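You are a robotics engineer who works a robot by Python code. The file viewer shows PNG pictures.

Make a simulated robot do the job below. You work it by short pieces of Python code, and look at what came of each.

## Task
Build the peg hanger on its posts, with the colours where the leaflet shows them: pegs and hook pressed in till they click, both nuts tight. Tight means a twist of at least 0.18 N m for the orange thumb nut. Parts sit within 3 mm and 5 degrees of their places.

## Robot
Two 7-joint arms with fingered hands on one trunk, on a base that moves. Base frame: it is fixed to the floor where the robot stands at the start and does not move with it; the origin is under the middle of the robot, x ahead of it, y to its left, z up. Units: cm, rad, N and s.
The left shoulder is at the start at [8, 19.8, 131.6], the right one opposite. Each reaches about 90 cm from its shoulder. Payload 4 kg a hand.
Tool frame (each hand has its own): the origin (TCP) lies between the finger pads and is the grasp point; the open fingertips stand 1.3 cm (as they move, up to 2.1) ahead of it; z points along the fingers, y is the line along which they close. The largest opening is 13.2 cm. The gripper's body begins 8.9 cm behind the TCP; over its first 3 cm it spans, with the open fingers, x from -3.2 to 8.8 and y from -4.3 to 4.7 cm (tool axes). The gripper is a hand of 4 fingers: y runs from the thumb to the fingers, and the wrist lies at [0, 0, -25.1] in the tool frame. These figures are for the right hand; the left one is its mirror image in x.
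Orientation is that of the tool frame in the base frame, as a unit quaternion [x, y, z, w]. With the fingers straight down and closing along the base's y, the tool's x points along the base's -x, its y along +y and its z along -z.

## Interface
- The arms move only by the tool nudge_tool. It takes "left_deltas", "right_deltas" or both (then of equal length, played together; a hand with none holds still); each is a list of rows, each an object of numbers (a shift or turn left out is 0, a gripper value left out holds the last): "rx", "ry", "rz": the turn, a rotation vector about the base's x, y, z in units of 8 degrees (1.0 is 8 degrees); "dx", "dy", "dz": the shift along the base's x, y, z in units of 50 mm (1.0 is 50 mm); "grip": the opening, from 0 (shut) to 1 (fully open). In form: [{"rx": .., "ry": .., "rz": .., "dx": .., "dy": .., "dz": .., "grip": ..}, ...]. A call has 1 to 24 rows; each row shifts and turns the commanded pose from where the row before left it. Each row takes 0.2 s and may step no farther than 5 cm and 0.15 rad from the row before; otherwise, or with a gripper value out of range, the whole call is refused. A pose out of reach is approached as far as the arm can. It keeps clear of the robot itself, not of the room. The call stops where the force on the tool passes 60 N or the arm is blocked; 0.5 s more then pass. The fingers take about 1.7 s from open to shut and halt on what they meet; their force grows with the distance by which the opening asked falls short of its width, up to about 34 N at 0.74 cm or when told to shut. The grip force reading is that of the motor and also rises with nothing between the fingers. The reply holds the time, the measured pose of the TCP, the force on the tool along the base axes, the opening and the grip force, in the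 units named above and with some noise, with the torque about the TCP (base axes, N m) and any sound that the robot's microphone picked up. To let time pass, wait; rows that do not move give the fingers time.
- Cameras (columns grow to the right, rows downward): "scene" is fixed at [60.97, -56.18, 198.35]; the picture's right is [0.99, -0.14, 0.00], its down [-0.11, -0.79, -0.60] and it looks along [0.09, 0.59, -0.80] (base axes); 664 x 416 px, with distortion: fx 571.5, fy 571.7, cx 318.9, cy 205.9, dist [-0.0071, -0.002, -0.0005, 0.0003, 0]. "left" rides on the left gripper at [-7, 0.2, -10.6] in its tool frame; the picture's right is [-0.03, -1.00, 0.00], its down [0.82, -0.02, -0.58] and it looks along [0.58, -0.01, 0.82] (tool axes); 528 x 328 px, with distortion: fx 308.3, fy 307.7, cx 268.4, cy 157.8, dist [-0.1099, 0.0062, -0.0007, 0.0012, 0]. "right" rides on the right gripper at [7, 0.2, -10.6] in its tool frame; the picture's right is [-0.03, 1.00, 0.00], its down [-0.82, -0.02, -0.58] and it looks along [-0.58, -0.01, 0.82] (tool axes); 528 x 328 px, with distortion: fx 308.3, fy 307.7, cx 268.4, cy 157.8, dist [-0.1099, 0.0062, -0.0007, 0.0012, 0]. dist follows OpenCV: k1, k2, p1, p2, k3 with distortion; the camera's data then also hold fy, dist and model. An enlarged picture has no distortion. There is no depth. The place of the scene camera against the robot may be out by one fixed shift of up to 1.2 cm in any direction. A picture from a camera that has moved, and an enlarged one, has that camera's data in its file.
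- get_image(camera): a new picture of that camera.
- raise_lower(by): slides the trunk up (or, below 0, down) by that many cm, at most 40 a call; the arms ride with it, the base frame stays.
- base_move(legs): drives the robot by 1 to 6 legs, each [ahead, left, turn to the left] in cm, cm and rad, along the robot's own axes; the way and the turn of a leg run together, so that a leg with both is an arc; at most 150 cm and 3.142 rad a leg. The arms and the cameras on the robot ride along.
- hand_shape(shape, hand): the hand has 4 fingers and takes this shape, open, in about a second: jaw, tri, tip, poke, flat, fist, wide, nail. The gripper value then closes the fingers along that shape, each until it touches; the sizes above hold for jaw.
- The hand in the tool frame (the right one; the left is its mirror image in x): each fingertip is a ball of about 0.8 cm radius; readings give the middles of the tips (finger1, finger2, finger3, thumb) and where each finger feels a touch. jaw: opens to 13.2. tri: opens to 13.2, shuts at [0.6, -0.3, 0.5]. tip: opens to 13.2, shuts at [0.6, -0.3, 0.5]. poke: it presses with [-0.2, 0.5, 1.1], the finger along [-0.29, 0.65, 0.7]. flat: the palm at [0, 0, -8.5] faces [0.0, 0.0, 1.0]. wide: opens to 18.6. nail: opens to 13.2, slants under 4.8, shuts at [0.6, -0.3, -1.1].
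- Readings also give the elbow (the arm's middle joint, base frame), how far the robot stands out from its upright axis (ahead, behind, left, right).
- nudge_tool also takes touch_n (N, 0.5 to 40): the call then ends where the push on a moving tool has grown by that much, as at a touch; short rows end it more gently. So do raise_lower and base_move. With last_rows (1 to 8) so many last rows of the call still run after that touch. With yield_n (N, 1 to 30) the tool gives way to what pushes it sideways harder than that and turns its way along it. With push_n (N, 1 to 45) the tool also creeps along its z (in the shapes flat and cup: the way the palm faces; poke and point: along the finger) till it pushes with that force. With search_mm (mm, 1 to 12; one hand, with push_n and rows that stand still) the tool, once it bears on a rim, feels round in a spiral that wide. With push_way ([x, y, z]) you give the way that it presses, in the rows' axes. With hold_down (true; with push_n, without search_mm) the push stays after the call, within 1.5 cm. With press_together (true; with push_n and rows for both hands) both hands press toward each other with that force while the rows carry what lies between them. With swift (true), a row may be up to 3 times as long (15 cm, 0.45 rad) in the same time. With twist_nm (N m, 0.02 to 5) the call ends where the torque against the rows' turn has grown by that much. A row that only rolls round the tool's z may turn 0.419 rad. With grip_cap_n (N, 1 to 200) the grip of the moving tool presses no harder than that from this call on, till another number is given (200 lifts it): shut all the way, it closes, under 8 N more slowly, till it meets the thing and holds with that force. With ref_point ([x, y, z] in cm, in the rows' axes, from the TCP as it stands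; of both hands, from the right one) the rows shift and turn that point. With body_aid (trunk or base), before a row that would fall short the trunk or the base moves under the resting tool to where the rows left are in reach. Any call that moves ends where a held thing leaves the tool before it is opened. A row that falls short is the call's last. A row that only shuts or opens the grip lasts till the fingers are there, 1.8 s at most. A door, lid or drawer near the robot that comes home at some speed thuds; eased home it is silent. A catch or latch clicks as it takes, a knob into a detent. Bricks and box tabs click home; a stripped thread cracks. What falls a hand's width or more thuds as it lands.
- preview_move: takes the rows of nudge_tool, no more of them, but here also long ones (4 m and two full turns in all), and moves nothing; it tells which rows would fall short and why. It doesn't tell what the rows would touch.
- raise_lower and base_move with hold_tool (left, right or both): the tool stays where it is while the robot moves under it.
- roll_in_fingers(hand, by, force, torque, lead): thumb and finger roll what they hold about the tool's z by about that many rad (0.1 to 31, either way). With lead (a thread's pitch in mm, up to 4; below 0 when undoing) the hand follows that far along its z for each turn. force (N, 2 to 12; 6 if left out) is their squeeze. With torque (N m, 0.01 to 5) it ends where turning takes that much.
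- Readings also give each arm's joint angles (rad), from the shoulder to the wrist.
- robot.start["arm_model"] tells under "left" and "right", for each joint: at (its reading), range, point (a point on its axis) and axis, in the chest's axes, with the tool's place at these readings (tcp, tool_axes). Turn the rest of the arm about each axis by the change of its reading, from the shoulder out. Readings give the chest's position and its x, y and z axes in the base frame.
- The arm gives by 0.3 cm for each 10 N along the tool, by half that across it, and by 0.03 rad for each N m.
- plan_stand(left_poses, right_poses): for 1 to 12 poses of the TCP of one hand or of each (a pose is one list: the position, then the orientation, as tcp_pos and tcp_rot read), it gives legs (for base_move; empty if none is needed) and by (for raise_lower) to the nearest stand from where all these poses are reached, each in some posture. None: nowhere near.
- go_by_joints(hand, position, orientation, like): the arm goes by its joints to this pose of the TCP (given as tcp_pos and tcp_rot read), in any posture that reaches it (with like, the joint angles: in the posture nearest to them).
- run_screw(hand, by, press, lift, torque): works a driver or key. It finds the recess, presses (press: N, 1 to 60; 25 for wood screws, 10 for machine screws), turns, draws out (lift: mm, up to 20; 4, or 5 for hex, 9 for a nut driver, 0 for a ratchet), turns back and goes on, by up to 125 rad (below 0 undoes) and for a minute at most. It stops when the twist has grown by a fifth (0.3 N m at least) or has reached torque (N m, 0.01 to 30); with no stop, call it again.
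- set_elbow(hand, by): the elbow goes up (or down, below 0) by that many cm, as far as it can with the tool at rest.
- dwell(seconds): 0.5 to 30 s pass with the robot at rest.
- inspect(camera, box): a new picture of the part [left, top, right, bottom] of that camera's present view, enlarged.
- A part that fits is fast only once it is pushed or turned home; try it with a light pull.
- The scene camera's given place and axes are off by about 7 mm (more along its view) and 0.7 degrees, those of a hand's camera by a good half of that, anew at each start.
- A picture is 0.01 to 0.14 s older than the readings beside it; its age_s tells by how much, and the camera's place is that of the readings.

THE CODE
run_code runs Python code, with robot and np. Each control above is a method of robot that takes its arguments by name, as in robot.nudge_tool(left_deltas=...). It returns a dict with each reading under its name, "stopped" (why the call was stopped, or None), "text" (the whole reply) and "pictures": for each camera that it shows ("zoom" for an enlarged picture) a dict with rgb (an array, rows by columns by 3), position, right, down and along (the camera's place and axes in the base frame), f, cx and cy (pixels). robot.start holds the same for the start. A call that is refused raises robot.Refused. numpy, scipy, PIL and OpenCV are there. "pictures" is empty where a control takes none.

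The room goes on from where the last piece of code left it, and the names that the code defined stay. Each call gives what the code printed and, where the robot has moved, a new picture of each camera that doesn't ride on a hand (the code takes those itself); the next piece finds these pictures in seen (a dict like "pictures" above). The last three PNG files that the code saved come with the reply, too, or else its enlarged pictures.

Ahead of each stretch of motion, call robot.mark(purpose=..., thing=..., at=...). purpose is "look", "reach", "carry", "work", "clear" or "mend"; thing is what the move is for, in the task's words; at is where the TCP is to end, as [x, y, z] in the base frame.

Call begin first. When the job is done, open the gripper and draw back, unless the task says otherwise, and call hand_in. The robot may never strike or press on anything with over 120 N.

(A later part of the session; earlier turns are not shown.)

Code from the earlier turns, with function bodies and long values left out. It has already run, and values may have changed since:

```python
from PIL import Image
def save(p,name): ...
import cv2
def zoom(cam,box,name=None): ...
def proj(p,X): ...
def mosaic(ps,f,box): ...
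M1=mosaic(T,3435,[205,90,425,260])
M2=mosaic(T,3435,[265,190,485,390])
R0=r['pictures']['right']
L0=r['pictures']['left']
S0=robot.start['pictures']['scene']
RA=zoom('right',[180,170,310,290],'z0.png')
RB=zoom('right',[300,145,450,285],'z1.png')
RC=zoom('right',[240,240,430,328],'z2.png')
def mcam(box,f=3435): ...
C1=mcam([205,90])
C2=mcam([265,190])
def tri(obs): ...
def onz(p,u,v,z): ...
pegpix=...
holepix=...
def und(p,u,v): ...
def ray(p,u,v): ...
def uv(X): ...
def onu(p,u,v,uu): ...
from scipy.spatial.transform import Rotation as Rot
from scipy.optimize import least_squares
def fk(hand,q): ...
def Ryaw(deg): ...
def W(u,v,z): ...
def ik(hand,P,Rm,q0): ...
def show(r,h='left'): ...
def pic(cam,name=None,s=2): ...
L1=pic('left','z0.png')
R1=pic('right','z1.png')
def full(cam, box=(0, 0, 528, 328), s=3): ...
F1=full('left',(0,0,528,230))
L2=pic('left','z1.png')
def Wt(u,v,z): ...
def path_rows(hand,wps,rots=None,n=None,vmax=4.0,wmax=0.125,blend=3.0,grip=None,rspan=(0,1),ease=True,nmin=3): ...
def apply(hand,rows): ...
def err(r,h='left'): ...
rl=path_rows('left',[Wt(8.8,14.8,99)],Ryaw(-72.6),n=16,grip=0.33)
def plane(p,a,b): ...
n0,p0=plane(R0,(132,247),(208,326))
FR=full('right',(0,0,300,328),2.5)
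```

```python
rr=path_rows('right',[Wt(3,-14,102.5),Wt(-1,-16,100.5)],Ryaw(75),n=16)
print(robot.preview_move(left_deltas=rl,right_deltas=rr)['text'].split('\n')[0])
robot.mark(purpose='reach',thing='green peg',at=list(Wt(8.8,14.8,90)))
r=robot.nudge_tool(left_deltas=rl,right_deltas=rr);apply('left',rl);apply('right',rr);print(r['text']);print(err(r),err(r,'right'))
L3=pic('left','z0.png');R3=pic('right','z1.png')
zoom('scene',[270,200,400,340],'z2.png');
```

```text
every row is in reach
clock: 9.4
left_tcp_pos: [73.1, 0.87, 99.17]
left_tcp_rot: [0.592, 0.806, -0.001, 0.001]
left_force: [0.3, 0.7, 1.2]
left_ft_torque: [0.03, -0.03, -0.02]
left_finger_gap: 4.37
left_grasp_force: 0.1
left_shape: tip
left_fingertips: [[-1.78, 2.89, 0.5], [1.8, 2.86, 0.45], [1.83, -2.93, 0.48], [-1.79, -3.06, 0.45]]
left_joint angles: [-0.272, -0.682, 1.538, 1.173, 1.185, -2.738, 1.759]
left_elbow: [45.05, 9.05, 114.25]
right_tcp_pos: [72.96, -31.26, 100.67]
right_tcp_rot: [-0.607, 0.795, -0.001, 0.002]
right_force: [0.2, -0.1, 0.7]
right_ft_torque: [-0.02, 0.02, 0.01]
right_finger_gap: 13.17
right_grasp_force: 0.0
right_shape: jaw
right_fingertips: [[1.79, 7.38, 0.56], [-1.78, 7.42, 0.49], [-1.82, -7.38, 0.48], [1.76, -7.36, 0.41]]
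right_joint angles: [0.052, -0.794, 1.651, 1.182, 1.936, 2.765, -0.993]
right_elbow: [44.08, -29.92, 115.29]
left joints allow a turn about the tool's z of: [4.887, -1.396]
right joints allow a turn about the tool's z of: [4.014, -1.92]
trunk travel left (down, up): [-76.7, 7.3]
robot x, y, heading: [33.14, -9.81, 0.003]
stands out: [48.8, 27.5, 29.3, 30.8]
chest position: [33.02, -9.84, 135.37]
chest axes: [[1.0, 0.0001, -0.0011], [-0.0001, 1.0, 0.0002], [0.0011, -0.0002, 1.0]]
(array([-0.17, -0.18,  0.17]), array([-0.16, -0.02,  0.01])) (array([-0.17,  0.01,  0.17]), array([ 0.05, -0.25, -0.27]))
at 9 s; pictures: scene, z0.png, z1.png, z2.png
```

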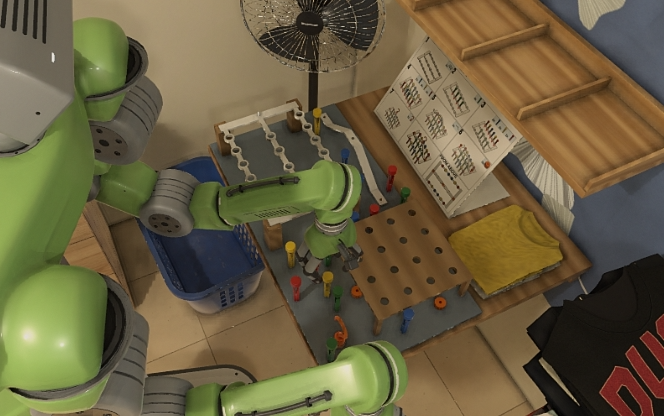

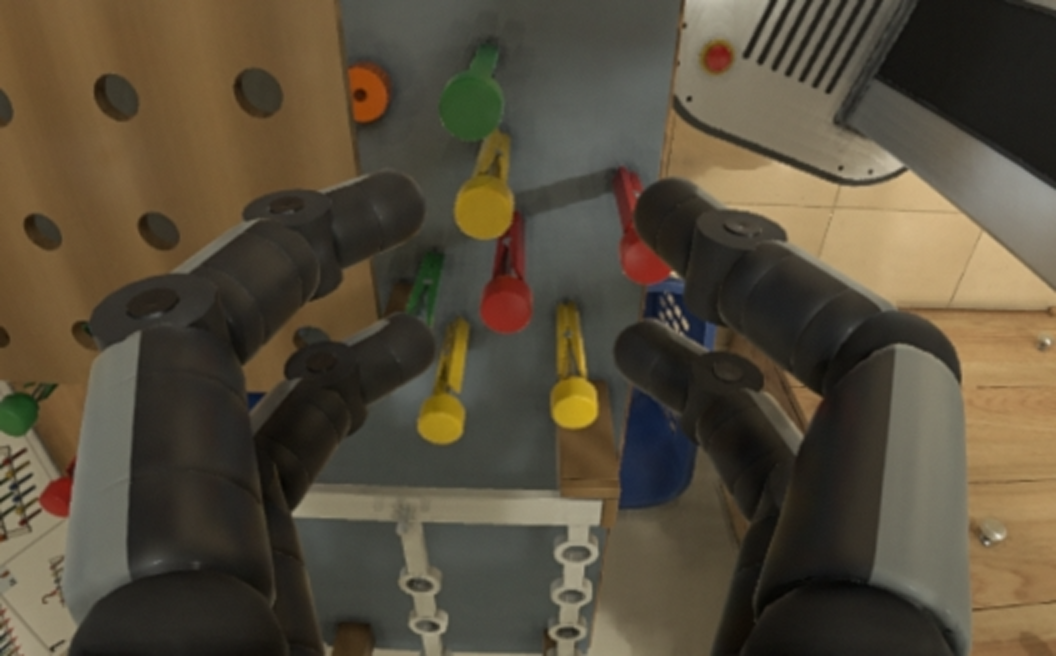

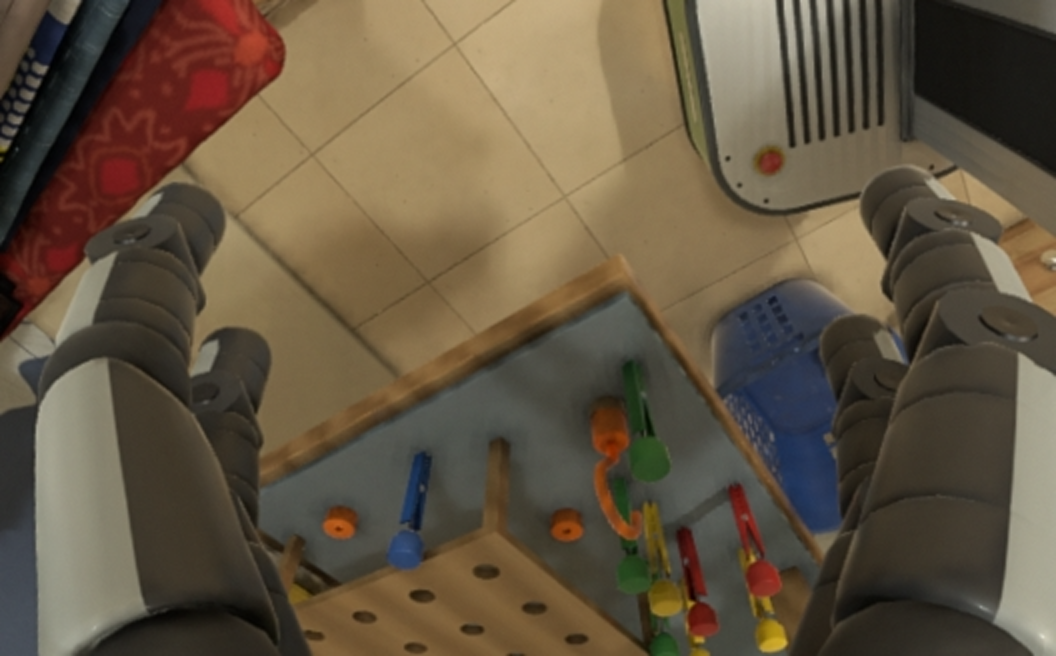

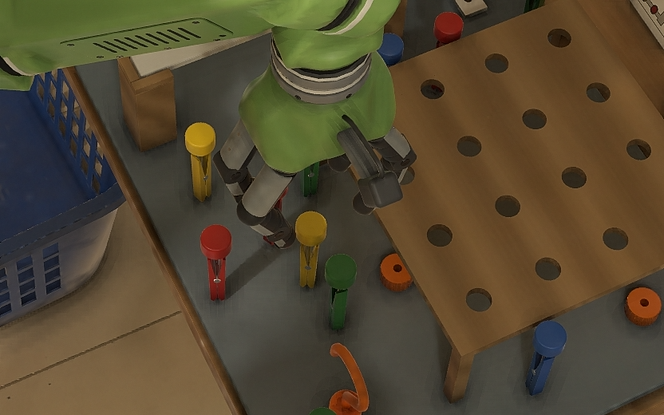

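```python
F3=full('left',(0,0,400,328),3);save(F3,'z0.png');print(F3['rgb'].shape,F3['position'])
FR3=full('right',(130,120,420,328),4);save(FR3,'z1.png');print(FR3['rgb'].shape)
zoom('left',[180,10,320,125],'z2.png');
```

```text
(1159, 1385, 3) [ 75.52  -5.71 109.91]
(885, 1271, 3)
at 9 s; pictures: z0.png, z1.png, z2.png
```

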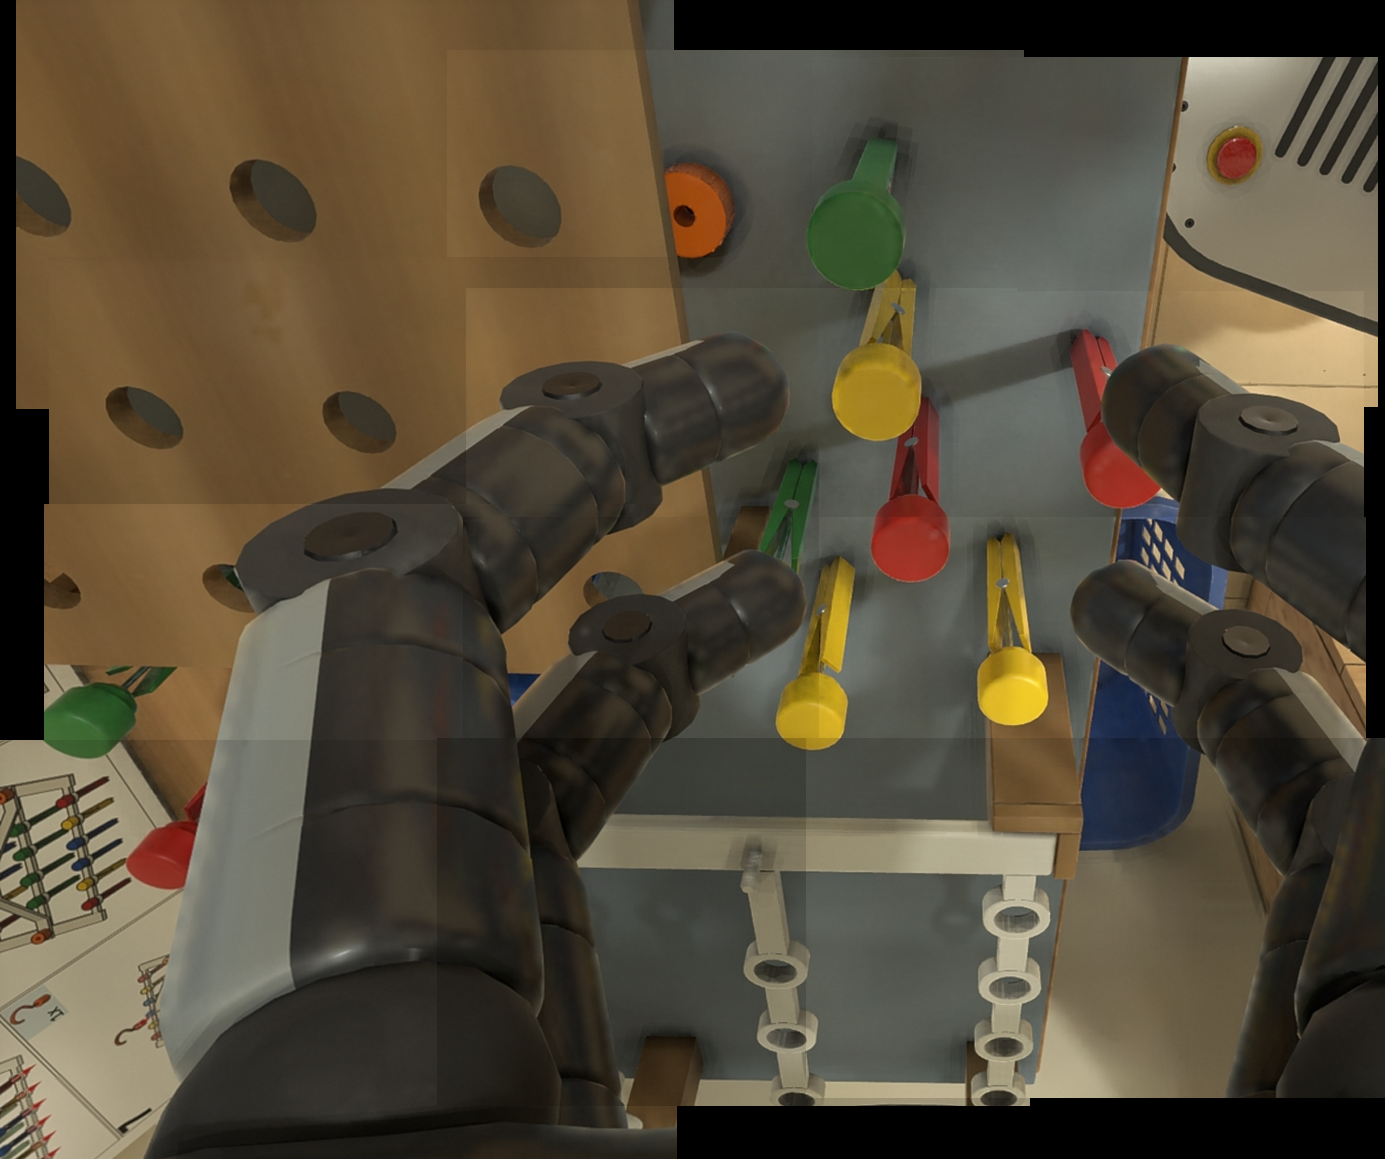

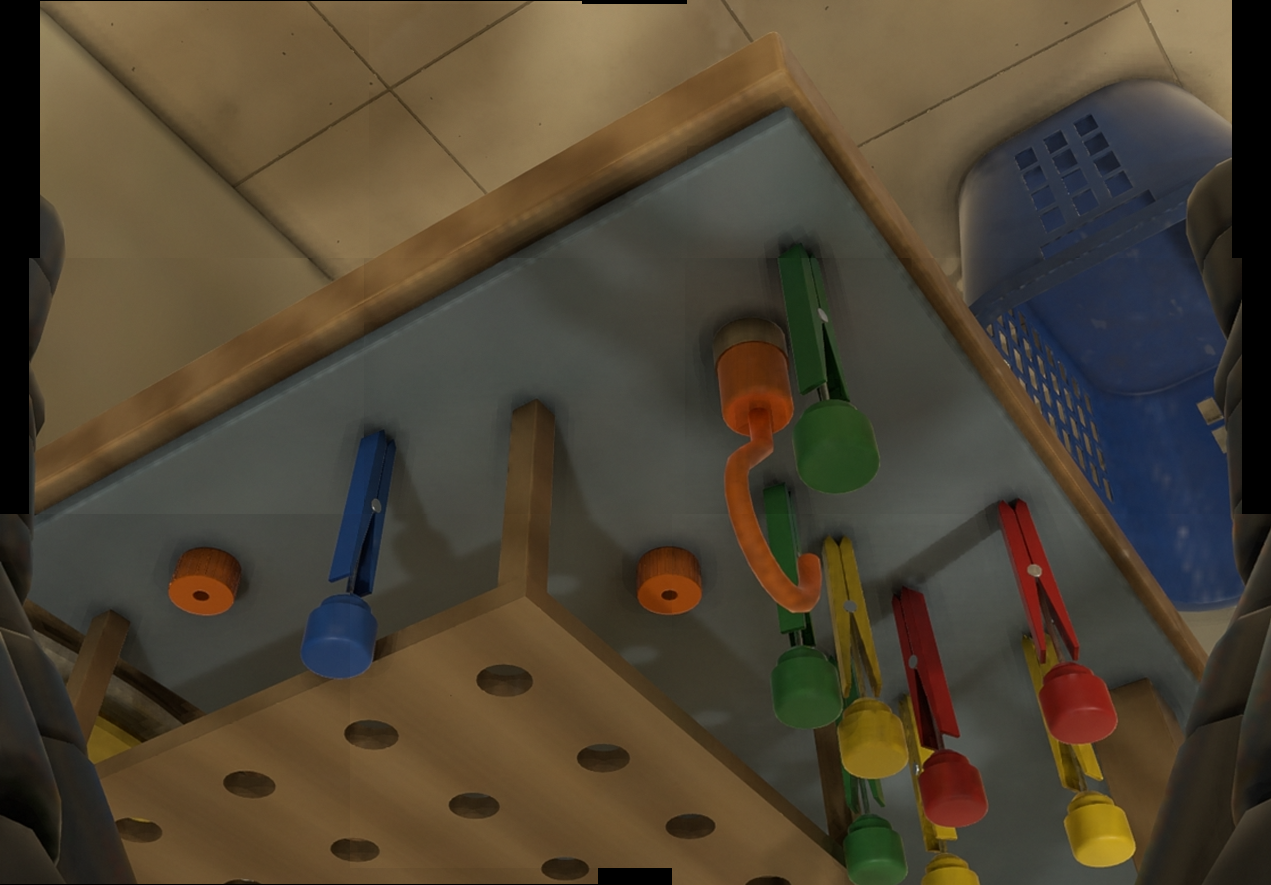

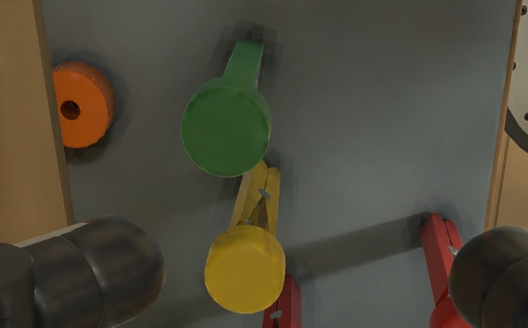

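```python
from scipy.ndimage import map_coordinates,gaussian_filter
from scipy.spatial import ConvexHull
def circ(c,r,n=72,ax=None):
    a=np.linspace(0,2*np.pi,n,endpoint=False);e1=np.array([1.,0,0]);e2=np.array([0,1.,0])
    if ax is not None:
        e1=e1-ax*(e1@ax);e1/=np.linalg.norm(e1);e2=np.cross(ax,e1)
    return np.asarray(c)+r*(np.outer(np.cos(a),e1)+np.outer(np.sin(a),e2))
def support(p,pts3,N):  # outline points of the convex hull for given 2D normals
    q=proj(p,pts3);return q[np.argmax(q@N.T,0)]
NA=np.linspace(0,2*np.pi,90,endpoint=False);NN=np.stack([np.cos(NA),np.sin(NA)],1)
def revolve(c,prof,ax=None,n=180):
    a=np.array([0,0,1.]) if ax is None else ax
    return np.vstack([circ(np.asarray(c)+a*z,r,n,ax) for r,z in prof])
def feat(p,kind):
    key='_f'+kind
    if key not in p:
        im=gaussian_filter(p['rgb'].astype(np.float32),(0.7,0.7,0))
        if kind=='c':
            s=im.sum(2,keepdims=True)+30;p[key]=np.concatenate([im/s*400,np.log(s)*22],2)
        else: p[key]=np.log(im+10)*40
    return p[key]
def edges(p,Q,N,k,kind='c',sign=0):
    F=feat(p,kind);t=np.arange(-k,k+0.01,0.25)
    X=Q[:,None,:]+N[:,None,:]*t[None,:,None]
    v=np.stack([map_coordinates(F[...,i],[X[...,1],X[...,0]],order=1,mode='nearest') for i in range(F.shape[2])],-1)
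    dv=np.gradient(v,axis=1);g=np.linalg.norm(dv,axis=2)
    if sign: g=g*(np.sign(dv.sum(2))==sign)
    g=g*np.exp(-0.5*(t/(k*1.2))**2);i=g.argmax(1);H,Wd=F.shape[:2]
    ok=(Q[:,0]>2)&(Q[:,0]<Wd-3)&(Q[:,1]>2)&(Q[:,1]<H-3)&(i>0)&(i<len(t)-1)
    return Q+N*t[i][:,None],g.max(1)*ok
def fit_outline(p,model,x0,ks=(8,4,2.5,2),kind='c',sign=0,sel=None,prior=None,scale=0.5):
    x=np.array(x0,float);N=NN if sel is None else NN[sel]
    for k in ks:
        Q=support(p,model(x),N);E,g=edges(p,Q,N,k,kind,sign);w=np.clip(g/(np.percentile(g,60)+1e-6),0,1)
        def f(y):
            r_=w*((support(p,model(y),N)-E)*N).sum(1)
            return r_ if prior is None else np.r_[r_,(y-np.array(x0))*prior]
        s=least_squares(f,x,loss='cauchy',f_scale=max(scale,k/5),diff_step=None,x_scale=1.0);x=s.x
    res=np.abs(((support(p,model(x),N)-E)*N).sum(1))
    return x,float(np.mean((res<0.8)&(w>0.2)))
def headprof(R=1.1,h=1.4,f=0.2): return [(R-f,0),(R-0.3*f,-0.3*f),(R,-f),(R,-h+f),(R-0.3*f,-h+0.3*f),(R-f,-h)]
def draw(im,p,pts3,col=(255,0,255),s=1):
    Q=support(p,pts3,NN)
    for q in Q: cv2.circle(im,(int(round((q[0]+.5)*s*16-8)),int(round((q[1]+.5)*s*16-8))),10,col,-1,cv2.LINE_AA,4)
def crop(p,X,rad,size=200,over=()):
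    c=proj(p,X);px=rad*p['f']/((np.asarray(X)-p['position'])@p['along']);s=size/(2*px)
    A=np.array([[s,0,size/2-s*c[0]],[0,s,size/2-s*c[1]]]);im=cv2.warpAffine(p['rgb'],A,(size,size),flags=cv2.INTER_CUBIC)
    for o in over:
        Q=support(p,o,NN[::2]) if len(o)>30 else proj(p,o)
        for q in Q@A[:,:2].T+A[:,2]: cv2.circle(im,(int(q[0]*16),int(q[1]*16)),12,(255,0,255),-1,cv2.LINE_AA,4)
    return im
def sheet(ims,name,n=8):
    ims=list(ims)
    while len(ims)%n and len(ims)>n: ims.append(np.zeros_like(ims[0]))
    Image.fromarray(np.vstack([np.hstack(ims[i:i+n]) for i in range(0,len(ims),n)])).save(name)
C1['rgb']=M1;C2['rgb']=M2
VIEW=dict(C1=C1,C2=C2,RA=RA,RB=RB,RC=RC,F1=F1,F3=F3,FR3=FR3)
picks=[(k,'C1' if v[0] is C1 else 'C2',v[1],v[2]) for k,v in pegpix.items()]
picks+=[('G1','RA',213,220),('G2','RB',153,273),('Y1','RB',233,252),('R1','RB',254,150),('R2','RB',329,222),('B1','RC',77,270),
('Y3','F1',1113,327),('Y2','F1',1187,505),('G3','F1',1270,245),('R2','F1',1369,368),('Y1','F1',1538,296),('G2','F1',1696,245),
('G2','F3',855,244),('Y1','F3',876,402),('R2','F3',910,553),('Y3','F3',810,727),('Y2','F3',1014,702),('R1','F3',1125,476),
('G1','FR3',838,468),('B1','FR3',337,659),('G2','FR3',806,711),('Y1','FR3',875,762),('R2','FR3',955,810),('R1','FR3',1081,725),('Y2','FR3',1102,852)]
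ims=[];OBS=[]
for k,vn,u_,v_ in picks:
    p=VIEW[vn];c=onz(p,u_,v_,90.4)
    x,q=fit_outline(p,lambda y:revolve([y[0],y[1],90.4],headprof(y[2],y[3]),n=90),[c[0],c[1],1.1,1.4],prior=np.array([0,0,3,3]))
    X=np.array([x[0],x[1],90.4]);OBS.append((k,vn,*proj(p,X)));print(k,vn,x,round(q,2))
    ims.append(crop(p,X-[0,0,.7],2.0,160,[revolve(X,headprof(x[2],x[3]))]))
sheet(ims,'z0.png',9)
```

```text
G1 C2 [ 70.17 -10.38   1.11   1.62] 0.96
G2 C2 [73.3   1.08  1.13  1.48] 0.98
Y1 C2 [71.71  4.9   1.18  1.53] 0.96
R1 C2 [64.7   4.77  1.12  1.52] 0.98
R2 C2 [69.5   9.11  1.11  1.57] 0.96
G3 C2 [73.01 12.96  1.12  1.58] 0.98
Y2 C2 [64.54 13.81  1.14  1.61] 0.9
Y3 C2 [70.52 17.06  1.14  1.55] 0.97
B1 C2 [86.95 -6.2   1.13  1.54] 0.98
B2 C1 [80.25 20.04  1.15  1.46] 0.98
R3 C1 [85.34 21.44  1.1   1.53] 0.87
G4 C1 [93.83 25.43  1.1   1.58] 0.97
R4 C1 [92.22 32.75  1.1   1.53] 0.89
B3 C1 [83.56 31.26  1.1   1.56] 0.9
B4 C1 [81.57 39.99  1.1   1.57] 0.97
Y4 C1 [76.57 55.66  1.17  1.53] 0.83
G1 RA [ 70.49 -10.19   1.03   1.44] 0.84
G2 RB [73.47  0.34  0.97  1.62] 0.86
Y1 RB [71.98  3.77  1.07  1.5 ] 0.84
R1 RB [65.38  3.58  1.04  1.42] 0.74
R2 RB [69.82  7.62  1.04  1.41] 0.81
B1 RC [86.24 -6.31  0.95  1.7 ] 0.68
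Y3 F1 [73.17 17.23  1.05  1.51] 0.96
Y2 F1 [67.74 14.21  1.07  1.43] 0.96
G3 F1 [75.43 13.54  1.    1.55] 0.89
R2 F1 [72.26 10.05  1.01  1.4 ] 0.86
Y1 F1 [74.28  6.2   1.02  1.42] 0.97
G2 F1 [75.76  2.74  1.04  1.85] 0.64
G2 F3 [75.67  0.48  1.    1.53] 0.82
Y1 F3 [74.23  3.86  1.04  1.36] 0.91
R2 F3 [72.24  7.6   1.    1.39] 0.92
Y3 F3 [73.15 14.7   1.02  1.44] 0.9
Y2 F3 [67.79 11.73  1.06  1.45] 0.93
R1 F3 [67.93  3.7   1.    1.45] 0.54
G1 FR3 [ 72.42 -12.61   1.02   1.45] 0.82
B1 FR3 [88.16 -8.52  1.03  1.56] 0.68
G2 FR3 [75.31 -1.87  1.05  1.59] 0.78
Y1 FR3 [73.95  1.74  1.01  1.69] 0.76
R2 FR3 [71.81  5.61  0.99  1.61] 0.54
R1 FR3 [67.35  1.47  0.99  1.6 ] 0.59
Y2 FR3 [67.2   9.99  1.01  1.71] 0.79
at 9 s; pictures: z0.png
```

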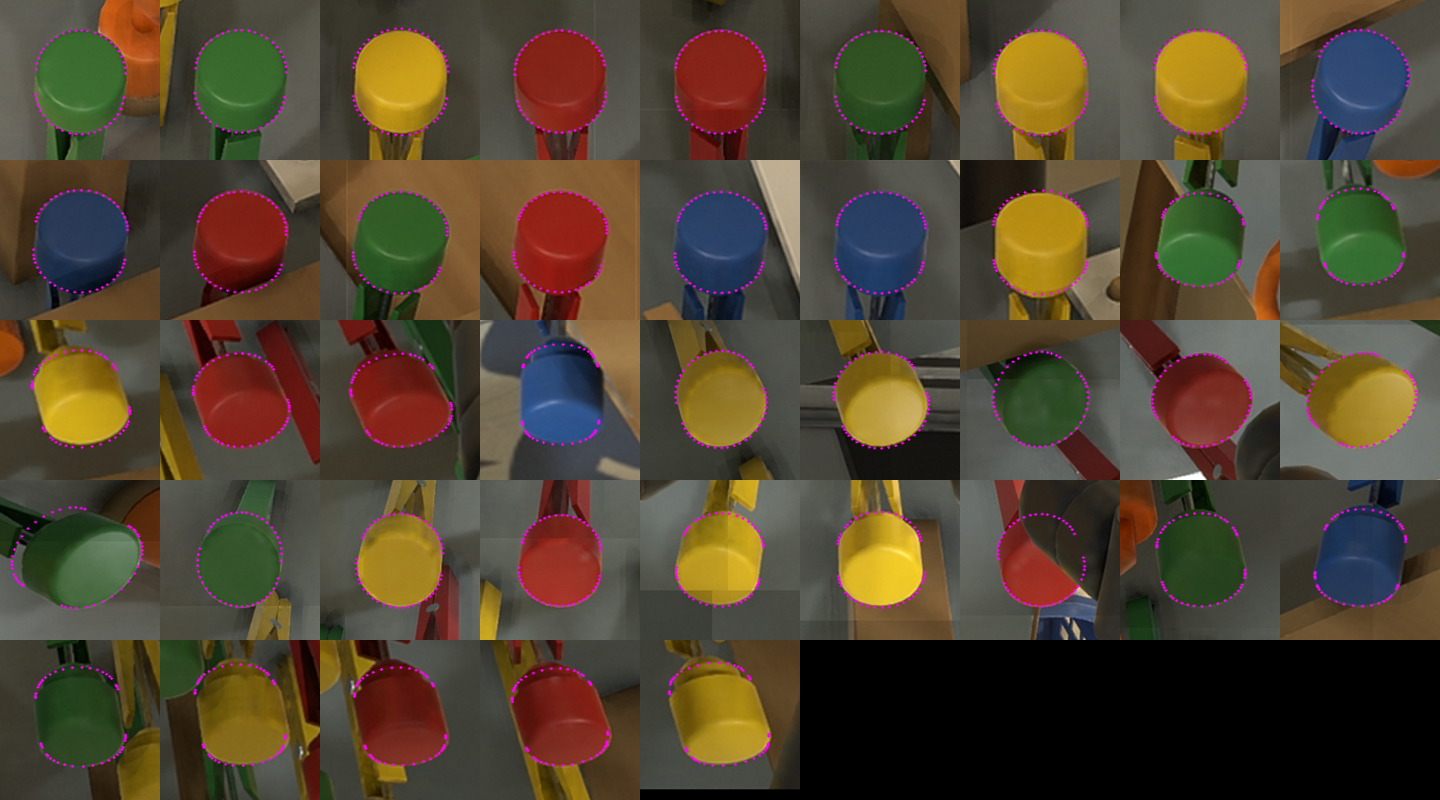

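```python
ims=[];OBS2=[]
rp=[(f'{k}{i+1}_','C1',*q) for k,l in holepix.items() for i,q in enumerate(l)]
rp+=[('M4_','F1',616,383),('M3_','F1',464,428),('N6_','F1',853,602),('N5_','F1',722,631),('N4_','F1',599,662),('F3_','F1',58,153),('F4_','F1',217,95),
 ('N6_','F3',1017,920),('N5_','F3',1009,989),('N4_','F3',1004,1048),('M4_','F3',775,971),('M3_','F3',787,1036)]
for k,vn,u_,v_ in rp:
    p=VIEW[vn];z=90 if vn=='C1' else 88.8;c=onz(p,u_,v_,z)
    x,q=fit_outline(p,lambda y:circ([y[0],y[1],z],y[2],180),[c[0],c[1],0.84],ks=(4,3,2,2),kind='g',sign=1,prior=np.array([0,0,3]))
    X=np.array([x[0],x[1],z]);OBS2.append((k,vn,*proj(p,X)));print(k,vn,x,round(q,2),end=' | ')
    ims.append(crop(p,X,2.0,160,[circ(X,x[2])]))
bp=[('h1','C2',718,668),('h2','C2',639,537),('h3','C2',563,413),('h4','C2',491,295),('h5','C2',859,605),('h6','C2',777,479),('h7','C2',699,357),('h10','C2',912,420),('h9','C2',996,544),
('h1','RC',149,216),('h2','RC',263,194),('h3','RC',383,172),('h6','RC',285,251),('h5','RC',178,269),('h4','F1',1261,59),('h2','F3',520,206),('h6','F3',273,200),('h3','F3',359,422),('h7','F3',144,417),
('h1','FR3',504,680),('h2','FR3',603,758),('h3','FR3',690,826),('h5','FR3',371,734),('h6','FR3',474,805),('h9','FR3',249,784)]
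for k,vn,u_,v_ in bp:
    p=VIEW[vn];z=89.6 if vn=='C2' else 88.;c=onz(p,u_,v_,z)
    x,q=fit_outline(p,lambda y:circ([y[0],y[1],z],y[2],180),[c[0],c[1],0.86],ks=(4,3,2,2),kind='g',sign=1,prior=np.array([0,0,3]))
    X=np.array([x[0],x[1],z]);OBS2.append((k,vn,*proj(p,X)));print(k,vn,x,round(q,2),end=' | ')
    ims.append(crop(p,X,2.0,160,[circ(X,x[2])]))
sheet(ims,'z0.png',9)
OBS3=[('nut1','C2',553,604),('nut1','RB',179,221),('nut1','F3',684,216),('nut1','FR3',669,594),('nut2','C2',1054,674),('nut2','FR3',201,595),
('bc1','C2',376,263),('bc1','F1',1150,222),('bc0','C2',685,783),('bc0','FR3',526,597),('bc0','RC',66,193),('mc','C2',393,1173),('mc','RA',126,50),('mc','FR3',789,109)]
CAMOF=dict(C1='s',C2='s',RA='r',RB='r',RC='r',F1='l',F3='l',FR3='r');POSEOF=dict(C1='s',C2='s',RA='r0',RB='r0',RC='r0',F1='l1',F3='l3',FR3='r3')
def adj(p,c6,p6=None):
    B=np.array([p['right'],p['down'],p['along']]).T
    B,_=(lambda u_,s_,vt:(u_@vt,0))(*np.linalg.svd(B))
    q=dict(p);Bn=B@Rot.from_rotvec(c6[:3]).as_matrix();pos=p['position']+B@c6[3:]
    if p6 is not None: Bn=Rot.from_rotvec(p6[:3]).as_matrix()@Bn;pos=pos+p6[3:]
    q.update(position=pos,right=Bn[:,0],down=Bn[:,1],along=Bn[:,2]);return q
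def bundle(obs,extra=None,verbose=True):
    names=sorted({o[0] for o in obs});poses=sorted({POSEOF[o[1]] for o in obs}-{'s'})
    def grp(n): return 'ring' if n.endswith('_') else 'hole' if n[0]=='h' or n[:2]=='bc' else 'nut' if n[:3]=='nut' else 'peg' if n in pegpix else n
    gs=sorted({grp(n) for n in names});x0=[np.zeros(18+6*len(poses)),np.array([83. if g in('nut','mc') else 89. for g in gs])]
    for n in names:
        o=[o for o in obs if o[0]==n][0];x0.append(onz(VIEW[o[1]],o[2],o[3],x0[1][gs.index(grp(n))])[:2])
    x0=np.concatenate(x0);n0=18+6*len(poses)
    def unpack(x):
        cams=dict(s=x[:6],l=x[6:12],r=x[12:18]);ps={k:x[18+6*i:24+6*i] for i,k in enumerate(poses)};ps['s']=None
        P={n:np.r_[x[n0+len(gs)+2*i:n0+len(gs)+2*i+2],x[n0+gs.index(grp(n))]] for i,n in enumerate(names)}
        Vw={k:adj(VIEW[k],cams[CAMOF[k]],ps[POSEOF[k]]) for k in {o[1] for o in obs}}
        return cams,ps,P,Vw
    def f(x):
        cams,ps,P,Vw=unpack(x);res=[]
        for n,vn,a,b in obs: res.append((proj(Vw[vn],P[n])-[a,b])/1.0)
        res.append(cams['s']/np.array([.008]*3+[.7,.7,1.2]))
        for k in 'lr': res.append(cams[k]/np.array([.005]*3+[.25,.25,.4]))
        for k in poses: res.append(ps[k]/np.array([.002]*3+[.07]*3))
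        if extra: res.append(extra(cams))
        return np.concatenate(res)
    s=least_squares(f,x0,loss='soft_l1',f_scale=1.5,x_scale='jac');cams,ps,P,Vw=unpack(s.x)
    if verbose:
        rs=s.fun[:2*len(obs)].reshape(-1,2);print('\nrms',np.sqrt((rs**2).mean()),[(o[0],o[1],r_.round(1).tolist()) for o,r_ in zip(obs,rs) if np.abs(r_).max()>2.5])
        for k in cams: print(k,np.degrees(cams[k][:3]),cams[k][3:])
        for k in poses: print(k,np.degrees(ps[k][:3]),ps[k][3:])
        cov=np.linalg.inv(s.jac.T@s.jac);print({g:(s.x[n0+i].round(2),np.sqrt(cov[n0+i,n0+i]).round(2)) for i,g in enumerate(gs)})
    return cams,ps,P,Vw
allobs=[o for o in OBS+OBS2+OBS3 if (o[0],o[1]) not in [('G2','F1'),('R1','F3')]]
cams,ps,P,Vw=bundle(allobs)
for n in P: print(n,P[n],uv(P[n]))
```

```text
N1_ C1 [52.53 49.53  0.91] 1.0 | N2_ C1 [54.07 44.65  0.91] 1.0 | N3_ C1 [55.59 39.8   0.91] 0.99 | N4_ C1 [57.12 34.96  0.91] 0.98 | N5_ C1 [58.65 30.12  0.91] 1.0 | N6_ C1 [60.18 25.3   0.91] 1.0 | M1_ C1 [63.32 48.57  0.91] 1.0 | M2_ C1 [64.99 43.22  0.91] 1.0 | M3_ C1 [66.82 37.41  0.91] 1.0 | M4_ C1 [68.49 32.1   0.91] 1.0 | F1_ C1 [71.65 55.37  0.91] 1.0 | F2_ C1 [73.16 50.52  0.91] 0.99 | F3_ C1 [74.68 45.68  0.91] 0.89 | F4_ C1 [76.19 40.83  0.9 ] 1.0 | F5_ C1 [77.7  36.01  0.91] 1.0 | F6_ C1 [79.21 31.2   0.91] 0.98 | M4_ F1 [70.6  31.09  0.87] 1.0 | M3_ F1 [68.99 36.12  0.87] 0.7 | N6_ F1 [62.58 24.47  0.87] 1.0 | N5_ F1 [61.12 29.06  0.87] 0.99 | N4_ F1 [59.68 33.65  0.86] 1.0 | F3_ F1 [76.57 44.06  0.85] 0.9 | F4_ F1 [78.03 39.51  0.87] 0.71 | N6_ F3 [62.95 23.87  0.86] 1.0 | N5_ F3 [61.5  28.45  0.85] 1.0 | N4_ F3 [60.03 33.04  0.85] 1.0 | M4_ F3 [70.98 30.4   0.86] 0.99 | M3_ F3 [69.37 35.43  0.85] 1.0 | h1 C2 [82.69 -2.5   0.93] 1.0 | h2 C2 [80.95  3.03  0.93] 1.0 | h3 C2 [79.22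  8.57  0.94] 1.0 | h4 C2 [77.47 14.12  0.93] 1.0 | h5 C2 [88.16 -0.78  0.93] 1.0 | h6 C2 [86.43  4.74  0.93] 1.0 | h7 C2 [84.69 10.28  0.93] 1.0 | h10 C2 [91.89  6.45  0.93] 1.0 | h9 C2 [93.62  0.93  0.93] 0.98 | h1 RC [85.28 -2.69  0.91] 0.99 | h2 RC [83.51  2.8   0.92] 1.0 | h3 RC [81.74  8.28  0.91] 1.0 | h6 RC [89.04  4.57  0.91] 1.0 | h5 RC [90.82 -0.93  0.91] 1.0 | h4 F1 [79.33 14.06  0.91] 0.74 | h2 F3 [83.13  2.89  0.91] 0.99 | h6 F3 [88.48  4.59  0.9 ] 1.0 | h3 F3 [86.77  9.93  0.9 ] 1.0 | h7 F3 [92.1  11.62  0.9 ] 1.0 | h1 FR3 [85.17 -2.55  0.93] 1.0 | h2 FR3 [83.43  3.01  0.93] 1.0 | h3 FR3 [81.68  8.58  0.93] 1.0 | h5 FR3 [90.72 -0.75  0.93] 1.0 | h6 FR3 [88.98  4.82  0.93] 0.99 | h9 FR3 [96.29  1.06  0.93] 1.0 | 
rms 17.323254372576656 [('h7', 'C2', [128.9, -52.0]), ('h3', 'F3', [210.3, 3.0]), ('h7', 'F3', [2.6, -1.3]), ('bc1', 'C2', [0.0, -2.8]), ('mc', 'FR3', [-1.9, 4.0])]
s [-0.55  0.81 -0.61] [0.41 0.01 1.06]
l [-0.01  0.01 -0.06] [ 0.21 -0.16 -0.64]
r [ 0.4   0.13 -0.01] [-0.21 -0.1  -0.12]
l1 [ 0.06  0.01 -0.  ] [ 0.04 -0.01  0.05]
l3 [-0.03  0.05  0.01] [-0.01  0.02 -0.05]
r0 [-0.04  0.01 -0.06] [-0.02 -0.03  0.02]
r3 [-0.02  0.07  0.08] [-0.01  0.02 -0.02]
{'hole': (np.float64(87.72), np.float64(0.28)), 'mc': (np.float64(78.63), np.float64(0.3)), 'nut': (np.float64(80.52), np.float64(0.3)), 'peg': (np.float64(88.51), np.float64(0.28)), 'ring': (np.float64(88.42), np.float64(0.29))}
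B1 [89.42 -6.55 88.51] [21.94  2.71 88.51]
B2 [82.58 19.63 88.51] [23.23 29.74 88.51]
B3 [85.88 30.84 88.51] [29.74 39.45 88.51]
B4 [83.85 39.48 88.51] [30.39 48.3  88.51]
F1_ [73.84 54.22 88.42] [25.25 65.37 88.42]
F2_ [75.36 49.47 88.42] [25.27 60.38 88.42]
F3_ [76.88 44.69 88.42] [25.29 55.36 88.42]
F4_ [78.4  39.96 88.42] [25.33 50.39 88.42]
F5_ [79.93 35.21 88.42] [25.37 45.4  88.42]
F6_ [81.45 30.46 88.42] [25.4  40.42 88.42]
G1 [ 72.49 -10.85  88.51] [ 4.49  3.67 88.51]
G2 [75.61  0.66 88.51] [10.91 13.72 88.51]
G3 [75.28 12.5  88.51] [14.14 25.12 88.51]
G4 [96.26 25.16 88.51] [37.95 30.93 88.51]
M1_ [65.55 47.39 88.42] [15.29 61.33 88.42]
M2_ [67.22 42.15 88.42] [15.31 55.83 88.42]
M3_ [69.04 36.44 88.42] [15.34 49.83 88.42]
M4_ [70.71 31.22 88.42] [15.38 44.35 88.42]
N1_ [54.82 48.18 88.42] [ 5.28 65.29 88.42]
N2_ [56.34 43.4  88.42] [ 5.3  60.27 88.42]
N3_ [57.85 38.65 88.42] [ 5.33 55.28 88.42]
N4_ [59.38 33.89 88.42] [ 5.36 50.28 88.42]
N5_ [60.9  29.13 88.42] [ 5.39 45.29 88.42]
N6_ [62.42 24.38 88.42] [ 5.42 40.31 88.42]
R1 [66.97  4.24 88.51] [ 3.74 19.73 88.51]
R2 [71.78  8.63 88.51] [ 9.64 22.48 88.51]
R3 [87.7  21.08 88.51] [28.56 29.59 88.51]
R4 [94.61 32.42 88.51] [38.54 38.35 88.51]
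Y1 [74.03  4.43 88.51] [10.54 17.8  88.51]
Y2 [66.8  13.24 88.51] [ 6.27 28.36 88.51]
Y3 [72.79 16.56 88.51] [12.97 29.74 88.51]
Y4 [78.8  54.9  88.51] [30.18 64.53 88.51]
bc0 [82.99 -6.97 87.72] [15.67  4.24 87.72]
bc1 [75.7  15.8  87.72] [15.53 28.15 87.72]
h1 [85.1  -2.87 87.72] [18.92  7.52 87.72]
h10 [94.38  6.17 87.72] [30.47 13.37 87.72]
h2 [83.31  2.64 87.72] [18.85 13.31 87.72]
h3 [81.64  8.13 87.72] [18.9  19.05 87.72]
h4 [79.79 13.66 87.72] [18.79 24.88 87.72]
h5 [90.62 -1.11 87.72] [24.7   7.55 87.72]
h6 [88.82  4.39 87.72] [24.63 13.34 87.72]
h7 [92.44 11.56 87.72] [30.24 19.09 87.72]
h9 [96.14  0.66 87.72] [30.5   7.58 87.72]
mc [ 71.65 -16.13  78.63] [ 2.11 -1.11 78.63]
nut1 [80.95  4.07 80.52] [17.03 15.38 80.52]
nut2 [99.18 -1.35 80.52] [32.8   4.76 80.52]
at 9 s; pictures: z0.png
```

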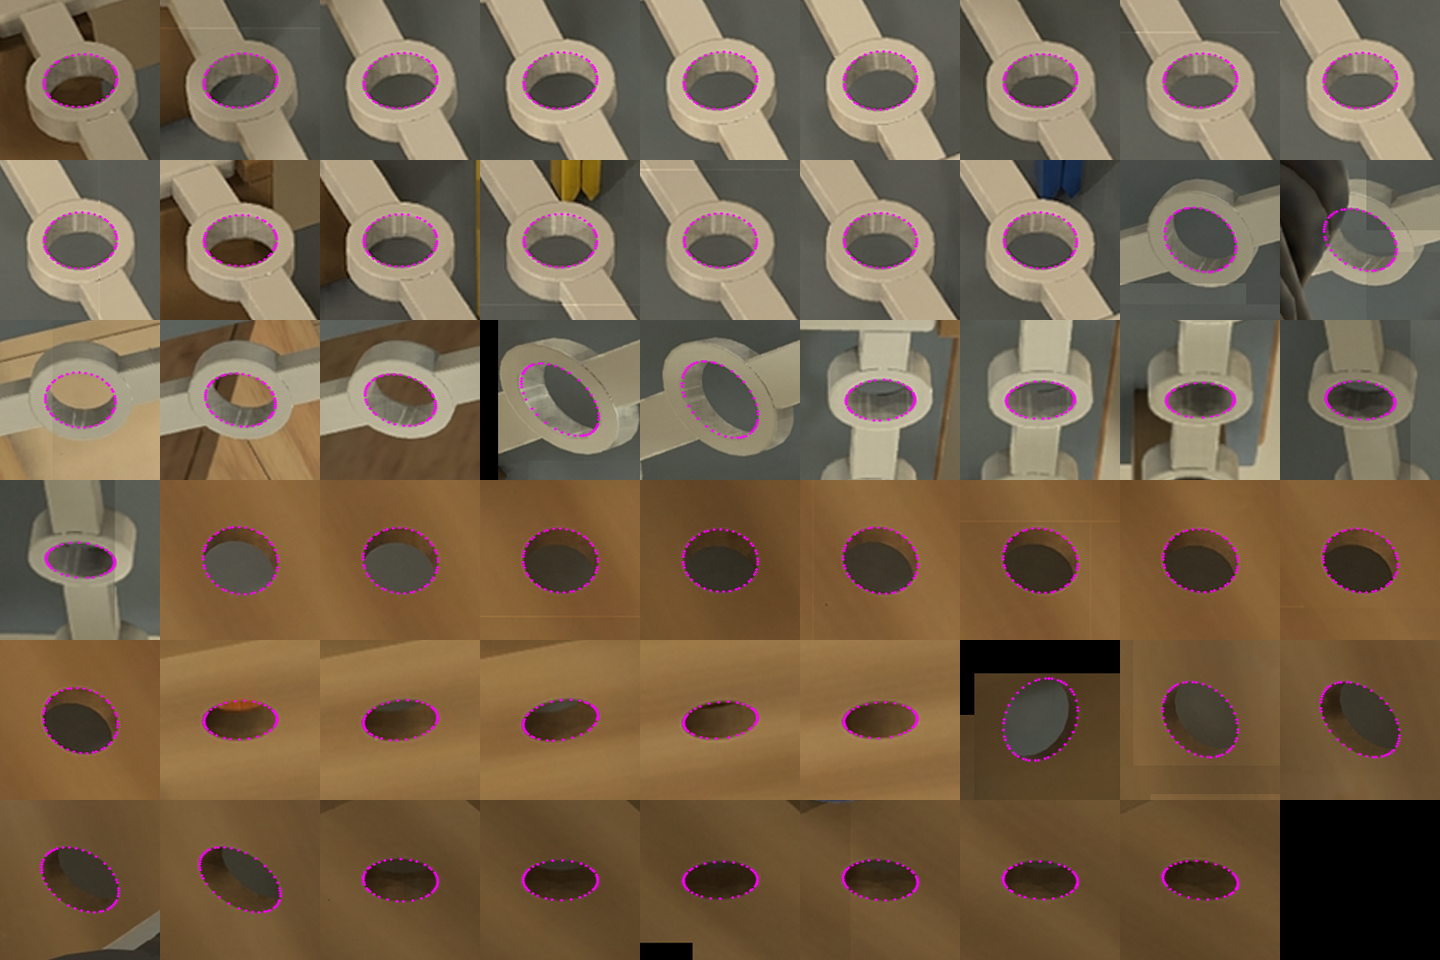

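```python
allobs=[(('h7' if o[0]=='h3' and o[1]=='F3' else o[0]),)+tuple(o[1:]) for o in allobs if (o[0],o[1])!=('h7','F3')]
r=robot.get_image(camera='left');print(r.keys())
def Bof(p): return np.array([p['right'],p['down'],p['along']]).T
rr_=robot.preview_move(left_deltas=[dict(dx=0)]);print(rr_.keys())
p=r['pictures']['left'];print(repr(p['position']),repr(p['along']),repr(p['right']),repr(p['down']))
Rt=Rot.from_quat([0.592,0.806,-0.001,0.001]);print(Rt.inv().apply(p['position']-np.array([73.1,0.87,99.17])),(Rt.as_matrix().T@Bof(p)).T.round(4).tolist())
Rt=Rot.from_quat([-0.001,1,0,-0.001]);print(Rt.inv().apply(L1['position']-np.array([75.39,21.92,103.09])),(Rt.as_matrix().T@Bof(L1)).T.round(4).tolist())
Rt=Rot.from_quat([-0.001,1,0,0.001]);print(Rt.inv().apply(L0['position']-np.array([42.4,31.79,98.64])),(Rt.as_matrix().T@Bof(L0)).T.round(4).tolist())
Rt=Rot.from_quat([-0.001,1,0,0.00]);print(Rt.inv().apply(L2['position']-np.array([75.34,22.0,103.21])),(Rt.as_matrix().T@Bof(L2)).T.round(4).tolist())
```

```text
dict_keys(['stopped', 'text', 'taken', 'pictures'])
dict_keys(['stopped', 'text', 'every row is in reach', 'left fingertips at the last pose, as now bent (base frame)', 'pictures'])
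array([ 75.52,  -5.71, 109.91]) array([-0.19,  0.54, -0.82]) array([-0.95, -0.32,  0.  ]) array([-0.26,  0.77,  0.58])
[ -7.03   0.34 -10.72] [[-0.026, -0.9997, 0.0005], [0.8158, -0.0216, -0.578], [0.5777, -0.0146, 0.8161]]
[ -6.97   0.15 -10.63] [[-0.0242, -0.9998, -0.0015], [0.8161, -0.0189, -0.5775], [0.5773, -0.0151, 0.8164]]
[ -7.07   0.2  -10.71] [[-0.0217, -0.9997, -0.0003], [0.814, -0.0175, -0.5806], [0.5807, -0.0128, 0.814]]
[ -6.97   0.09 -10.59] [[-0.0218, -0.9997, -0.0013], [0.8154, -0.017, -0.5787], [0.5785, -0.0136, 0.8156]]
at 9 s; pictures: scene
```

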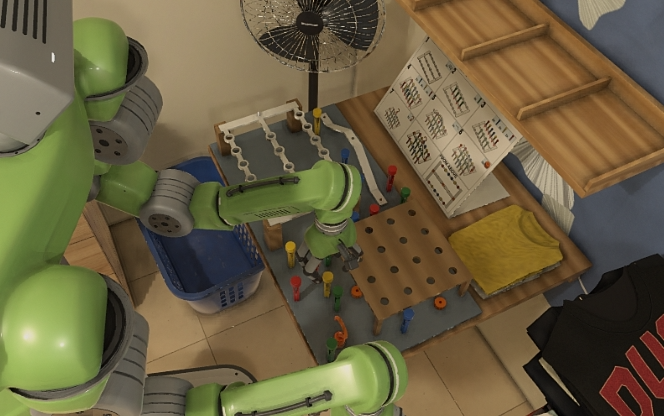

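```python
def ortho(B): u_,s_,vt=np.linalg.svd(B);return u_@vt
BT=ortho(np.array([[-0.0255,-0.9997,-0.0003],[0.8157,-0.0205,-0.578],[0.578,-0.0146,0.816]]).T);PT=np.array([-7.01,0.2,-10.64])
def toolcam(p,c6=None):
    q=dict(p);q.update(position=PT,right=BT[:,0],down=BT[:,1],along=BT[:,2]);return q if c6 is None else adj(q,c6)
def sph(p,c,r):
    d=np.asarray(c)-p['position'];D=np.linalg.norm(d);a=d/D
    e1=np.cross(a,[0.3,0.2,0.9]);e1/=np.linalg.norm(e1);e2=np.cross(a,e1);t=np.linspace(0,2*np.pi,180,endpoint=False)
    return c-a*r*r/D+r*np.sqrt(1-r*r/D/D)*(np.outer(np.cos(t),e1)+np.outer(np.sin(t),e2))
tipsF3=np.array([[-1.78, 2.89, 0.5], [1.8, 2.86, 0.45], [1.83, -2.93, 0.48], [-1.79, -3.06, 0.45]])
tipsF1=np.array([[-1.79, 7.4, 0.51], [1.83, 7.49, 0.45], [1.76, -7.47, 0.54], [-1.8, -7.36, 0.51]])
TIPOBS=[];ims=[]
for nm,F,tips,px,dirs in [('F3',F3,tipsF3,[(731,391),(760,595),(1117,605),(1161,402)],[-20,-30,210,215]),('F1',F1,tipsF1,[(388,382),(463,590),(1378,612),(1460,410)],[-50,-60,230,230])]:
    q=toolcam(F)
    for c,(a,b),dd in zip(tips,px,dirs):
        dep=(c-q['position'])@q['along']
        def cen(y): return q['position']+dep*(q['along']+q['right']*(y[0]-q['cx'])/q['f']+q['down']*(y[1]-q['cy'])/q['f'])
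        sel=np.cos(NA-np.radians(dd))>0.05
        x,ql=fit_outline(q,lambda y:sph(q,cen(y*100),y[2]),[a/100,b/100,0.78],ks=(10,5,3,2),kind='g',sel=sel)
        print(nm,c,cen(x*100),x[2].round(3),round(ql,2));TIPOBS.append((q,c,x[:2]*100,x[2]))
        ims.append(crop(q,cen(x*100),1.6,250,[sph(q,cen(x*100),x[2])]))
sheet(ims,'z0.png',4)
def extra(cams): return np.concatenate([(proj(adj(q,cams['l']),c)-px)/3.5 for q,c,px,_ in TIPOBS])
cams,ps,P,Vw=bundle(allobs,extra);print(extra(cams)*3.5)
for n in P: print(n,P[n],uv(P[n]))
```

```text
F3 [-1.78  2.89  0.5 ] [-1.7   3.02  0.44] 0.735 0.88
F3 [1.8  2.86 0.45] [1.79 3.08 0.46] 0.776 0.73
F3 [ 1.83 -2.93  0.48] [ 1.84 -2.59  0.48] 0.786 0.64
F3 [-1.79 -3.06  0.45] [-1.68 -2.59  0.38] 0.748 0.77
F1 [-1.79  7.4   0.51] [-1.71  7.24  0.45] 0.734 0.82
F1 [1.83 7.49 0.45] [1.8  7.3  0.47] 0.764 0.81
F1 [ 1.76 -7.47  0.54] [ 1.94 -6.88  0.43] 0.833 0.8
F1 [-1.8  -7.36  0.51] [-1.64 -6.81  0.4 ] 0.789 0.89

rms 0.5414772288667454 [('bc1', 'C2', [0.0, -2.5]), ('mc', 'FR3', [-1.9, 4.4])]
s [-0.5   0.72 -0.69] [0.56 0.07 1.29]
l [-0.02 -0.1  -0.26] [ 0.29 -0.04 -0.65]
r [ 0.38  0.19 -0.1 ] [-0.22  0.   -0.11]
l1 [ 0.   -0.   -0.02] [0.05 0.   0.03]
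l3 [-0.03  0.02  0.  ] [-0.   -0.03 -0.03]
r0 [-0.04  0.02 -0.04] [-0.05 -0.02  0.03]
r3 [-0.01  0.06  0.08] [ 0.    0.05 -0.02]
{'hole': (np.float64(87.83), np.float64(0.11)), 'mc': (np.float64(78.77), np.float64(0.16)), 'nut': (np.float64(80.65), np.float64(0.14)), 'peg': (np.float64(88.62), np.float64(0.11)), 'ring': (np.float64(88.55), np.float64(0.12))}
[  2.5    2.87   6.04   0.44  -2.65   0.47   5.12   2.41  -1.04   1.94  -6.6    0.     1.17 -11.13  -4.69  -1.58]
B1 [89.37 -6.46 88.62] [21.92  2.82 88.62]
B2 [82.49 19.65 88.62] [23.16 29.79 88.62]
B3 [85.77 30.85 88.62] [29.63 39.49 88.62]
B4 [83.73 39.47 88.62] [30.27 48.33 88.62]
F1_ [73.71 54.15 88.55] [25.1  65.34 88.55]
F2_ [75.24 49.41 88.55] [25.14 60.36 88.55]
F3_ [76.77 44.66 88.55] [25.18 55.37 88.55]
F4_ [78.29 39.93 88.55] [25.22 50.4  88.55]
F5_ [79.82 35.18 88.55] [25.25 45.41 88.55]
F6_ [81.35 30.45 88.55] [25.3  40.43 88.55]
G1 [ 72.49 -10.78  88.62] [ 4.51  3.74 88.62]
G2 [75.58  0.7  88.62] [10.9  13.77 88.62]
G3 [75.23 12.52 88.62] [14.1  25.15 88.62]
G4 [96.13 25.2  88.62] [37.83 31.   88.62]
M1_ [65.45 47.32 88.55] [15.17 61.29 88.55]
M2_ [67.13 42.09 88.55] [15.21 55.79 88.55]
M3_ [68.96 36.39 88.55] [15.25 49.81 88.55]
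M4_ [70.64 31.19 88.55] [15.3  44.34 88.55]
N1_ [54.75 48.08 88.55] [ 5.19 65.22 88.55]
N2_ [56.27 43.31 88.55] [ 5.22 60.21 88.55]
N3_ [57.79 38.57 88.55] [ 5.25 55.23 88.55]
N4_ [59.32 33.82 88.55] [ 5.29 50.24 88.55]
N5_ [60.85 29.08 88.55] [ 5.33 45.25 88.55]
N6_ [62.38 24.34 88.55] [ 5.37 40.28 88.55]
R1 [66.95  4.27 88.62] [ 3.73 19.76 88.62]
R2 [71.75  8.66 88.62] [ 9.62 22.51 88.62]
R3 [87.61 21.11 88.62] [28.48 29.65 88.62]
R4 [94.47 32.44 88.62] [38.42 38.41 88.62]
Y1 [74.    4.48 88.62] [10.52 17.85 88.62]
Y2 [66.77 13.25 88.62] [ 6.24 28.38 88.62]
Y3 [72.74 16.57 88.62] [12.93 29.76 88.62]
Y4 [78.66 54.86 88.62] [30.04 64.53 88.62]
bc0 [82.96 -6.89 87.83] [15.67  4.33 87.83]
bc1 [75.64 15.81 87.83] [15.47 28.17 87.83]
h1 [85.06 -2.79 87.83] [18.9   7.61 87.83]
h10 [94.29  6.24 87.83] [30.41 13.46 87.83]
h2 [83.28  2.7  87.83] [18.84 13.38 87.83]
h3 [81.51  8.2  87.83] [18.8  19.16 87.83]
h4 [79.72 13.68 87.83] [18.73 24.92 87.83]
h5 [90.55 -1.02 87.83] [24.67  7.65 87.83]
h6 [88.79  4.47 87.83] [24.63 13.42 87.83]
h7 [87.01  9.98 87.83] [24.58 19.21 87.83]
h9 [96.06  0.74 87.83] [30.45  7.69 87.83]
mc [ 71.66 -16.04  78.77] [ 2.15 -1.03 78.77]
nut1 [80.92  4.13 80.65] [17.02 15.45 80.65]
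nut2 [99.1  -1.25 80.65] [32.75  4.88 80.65]
at 9 s; pictures: z0.png
```

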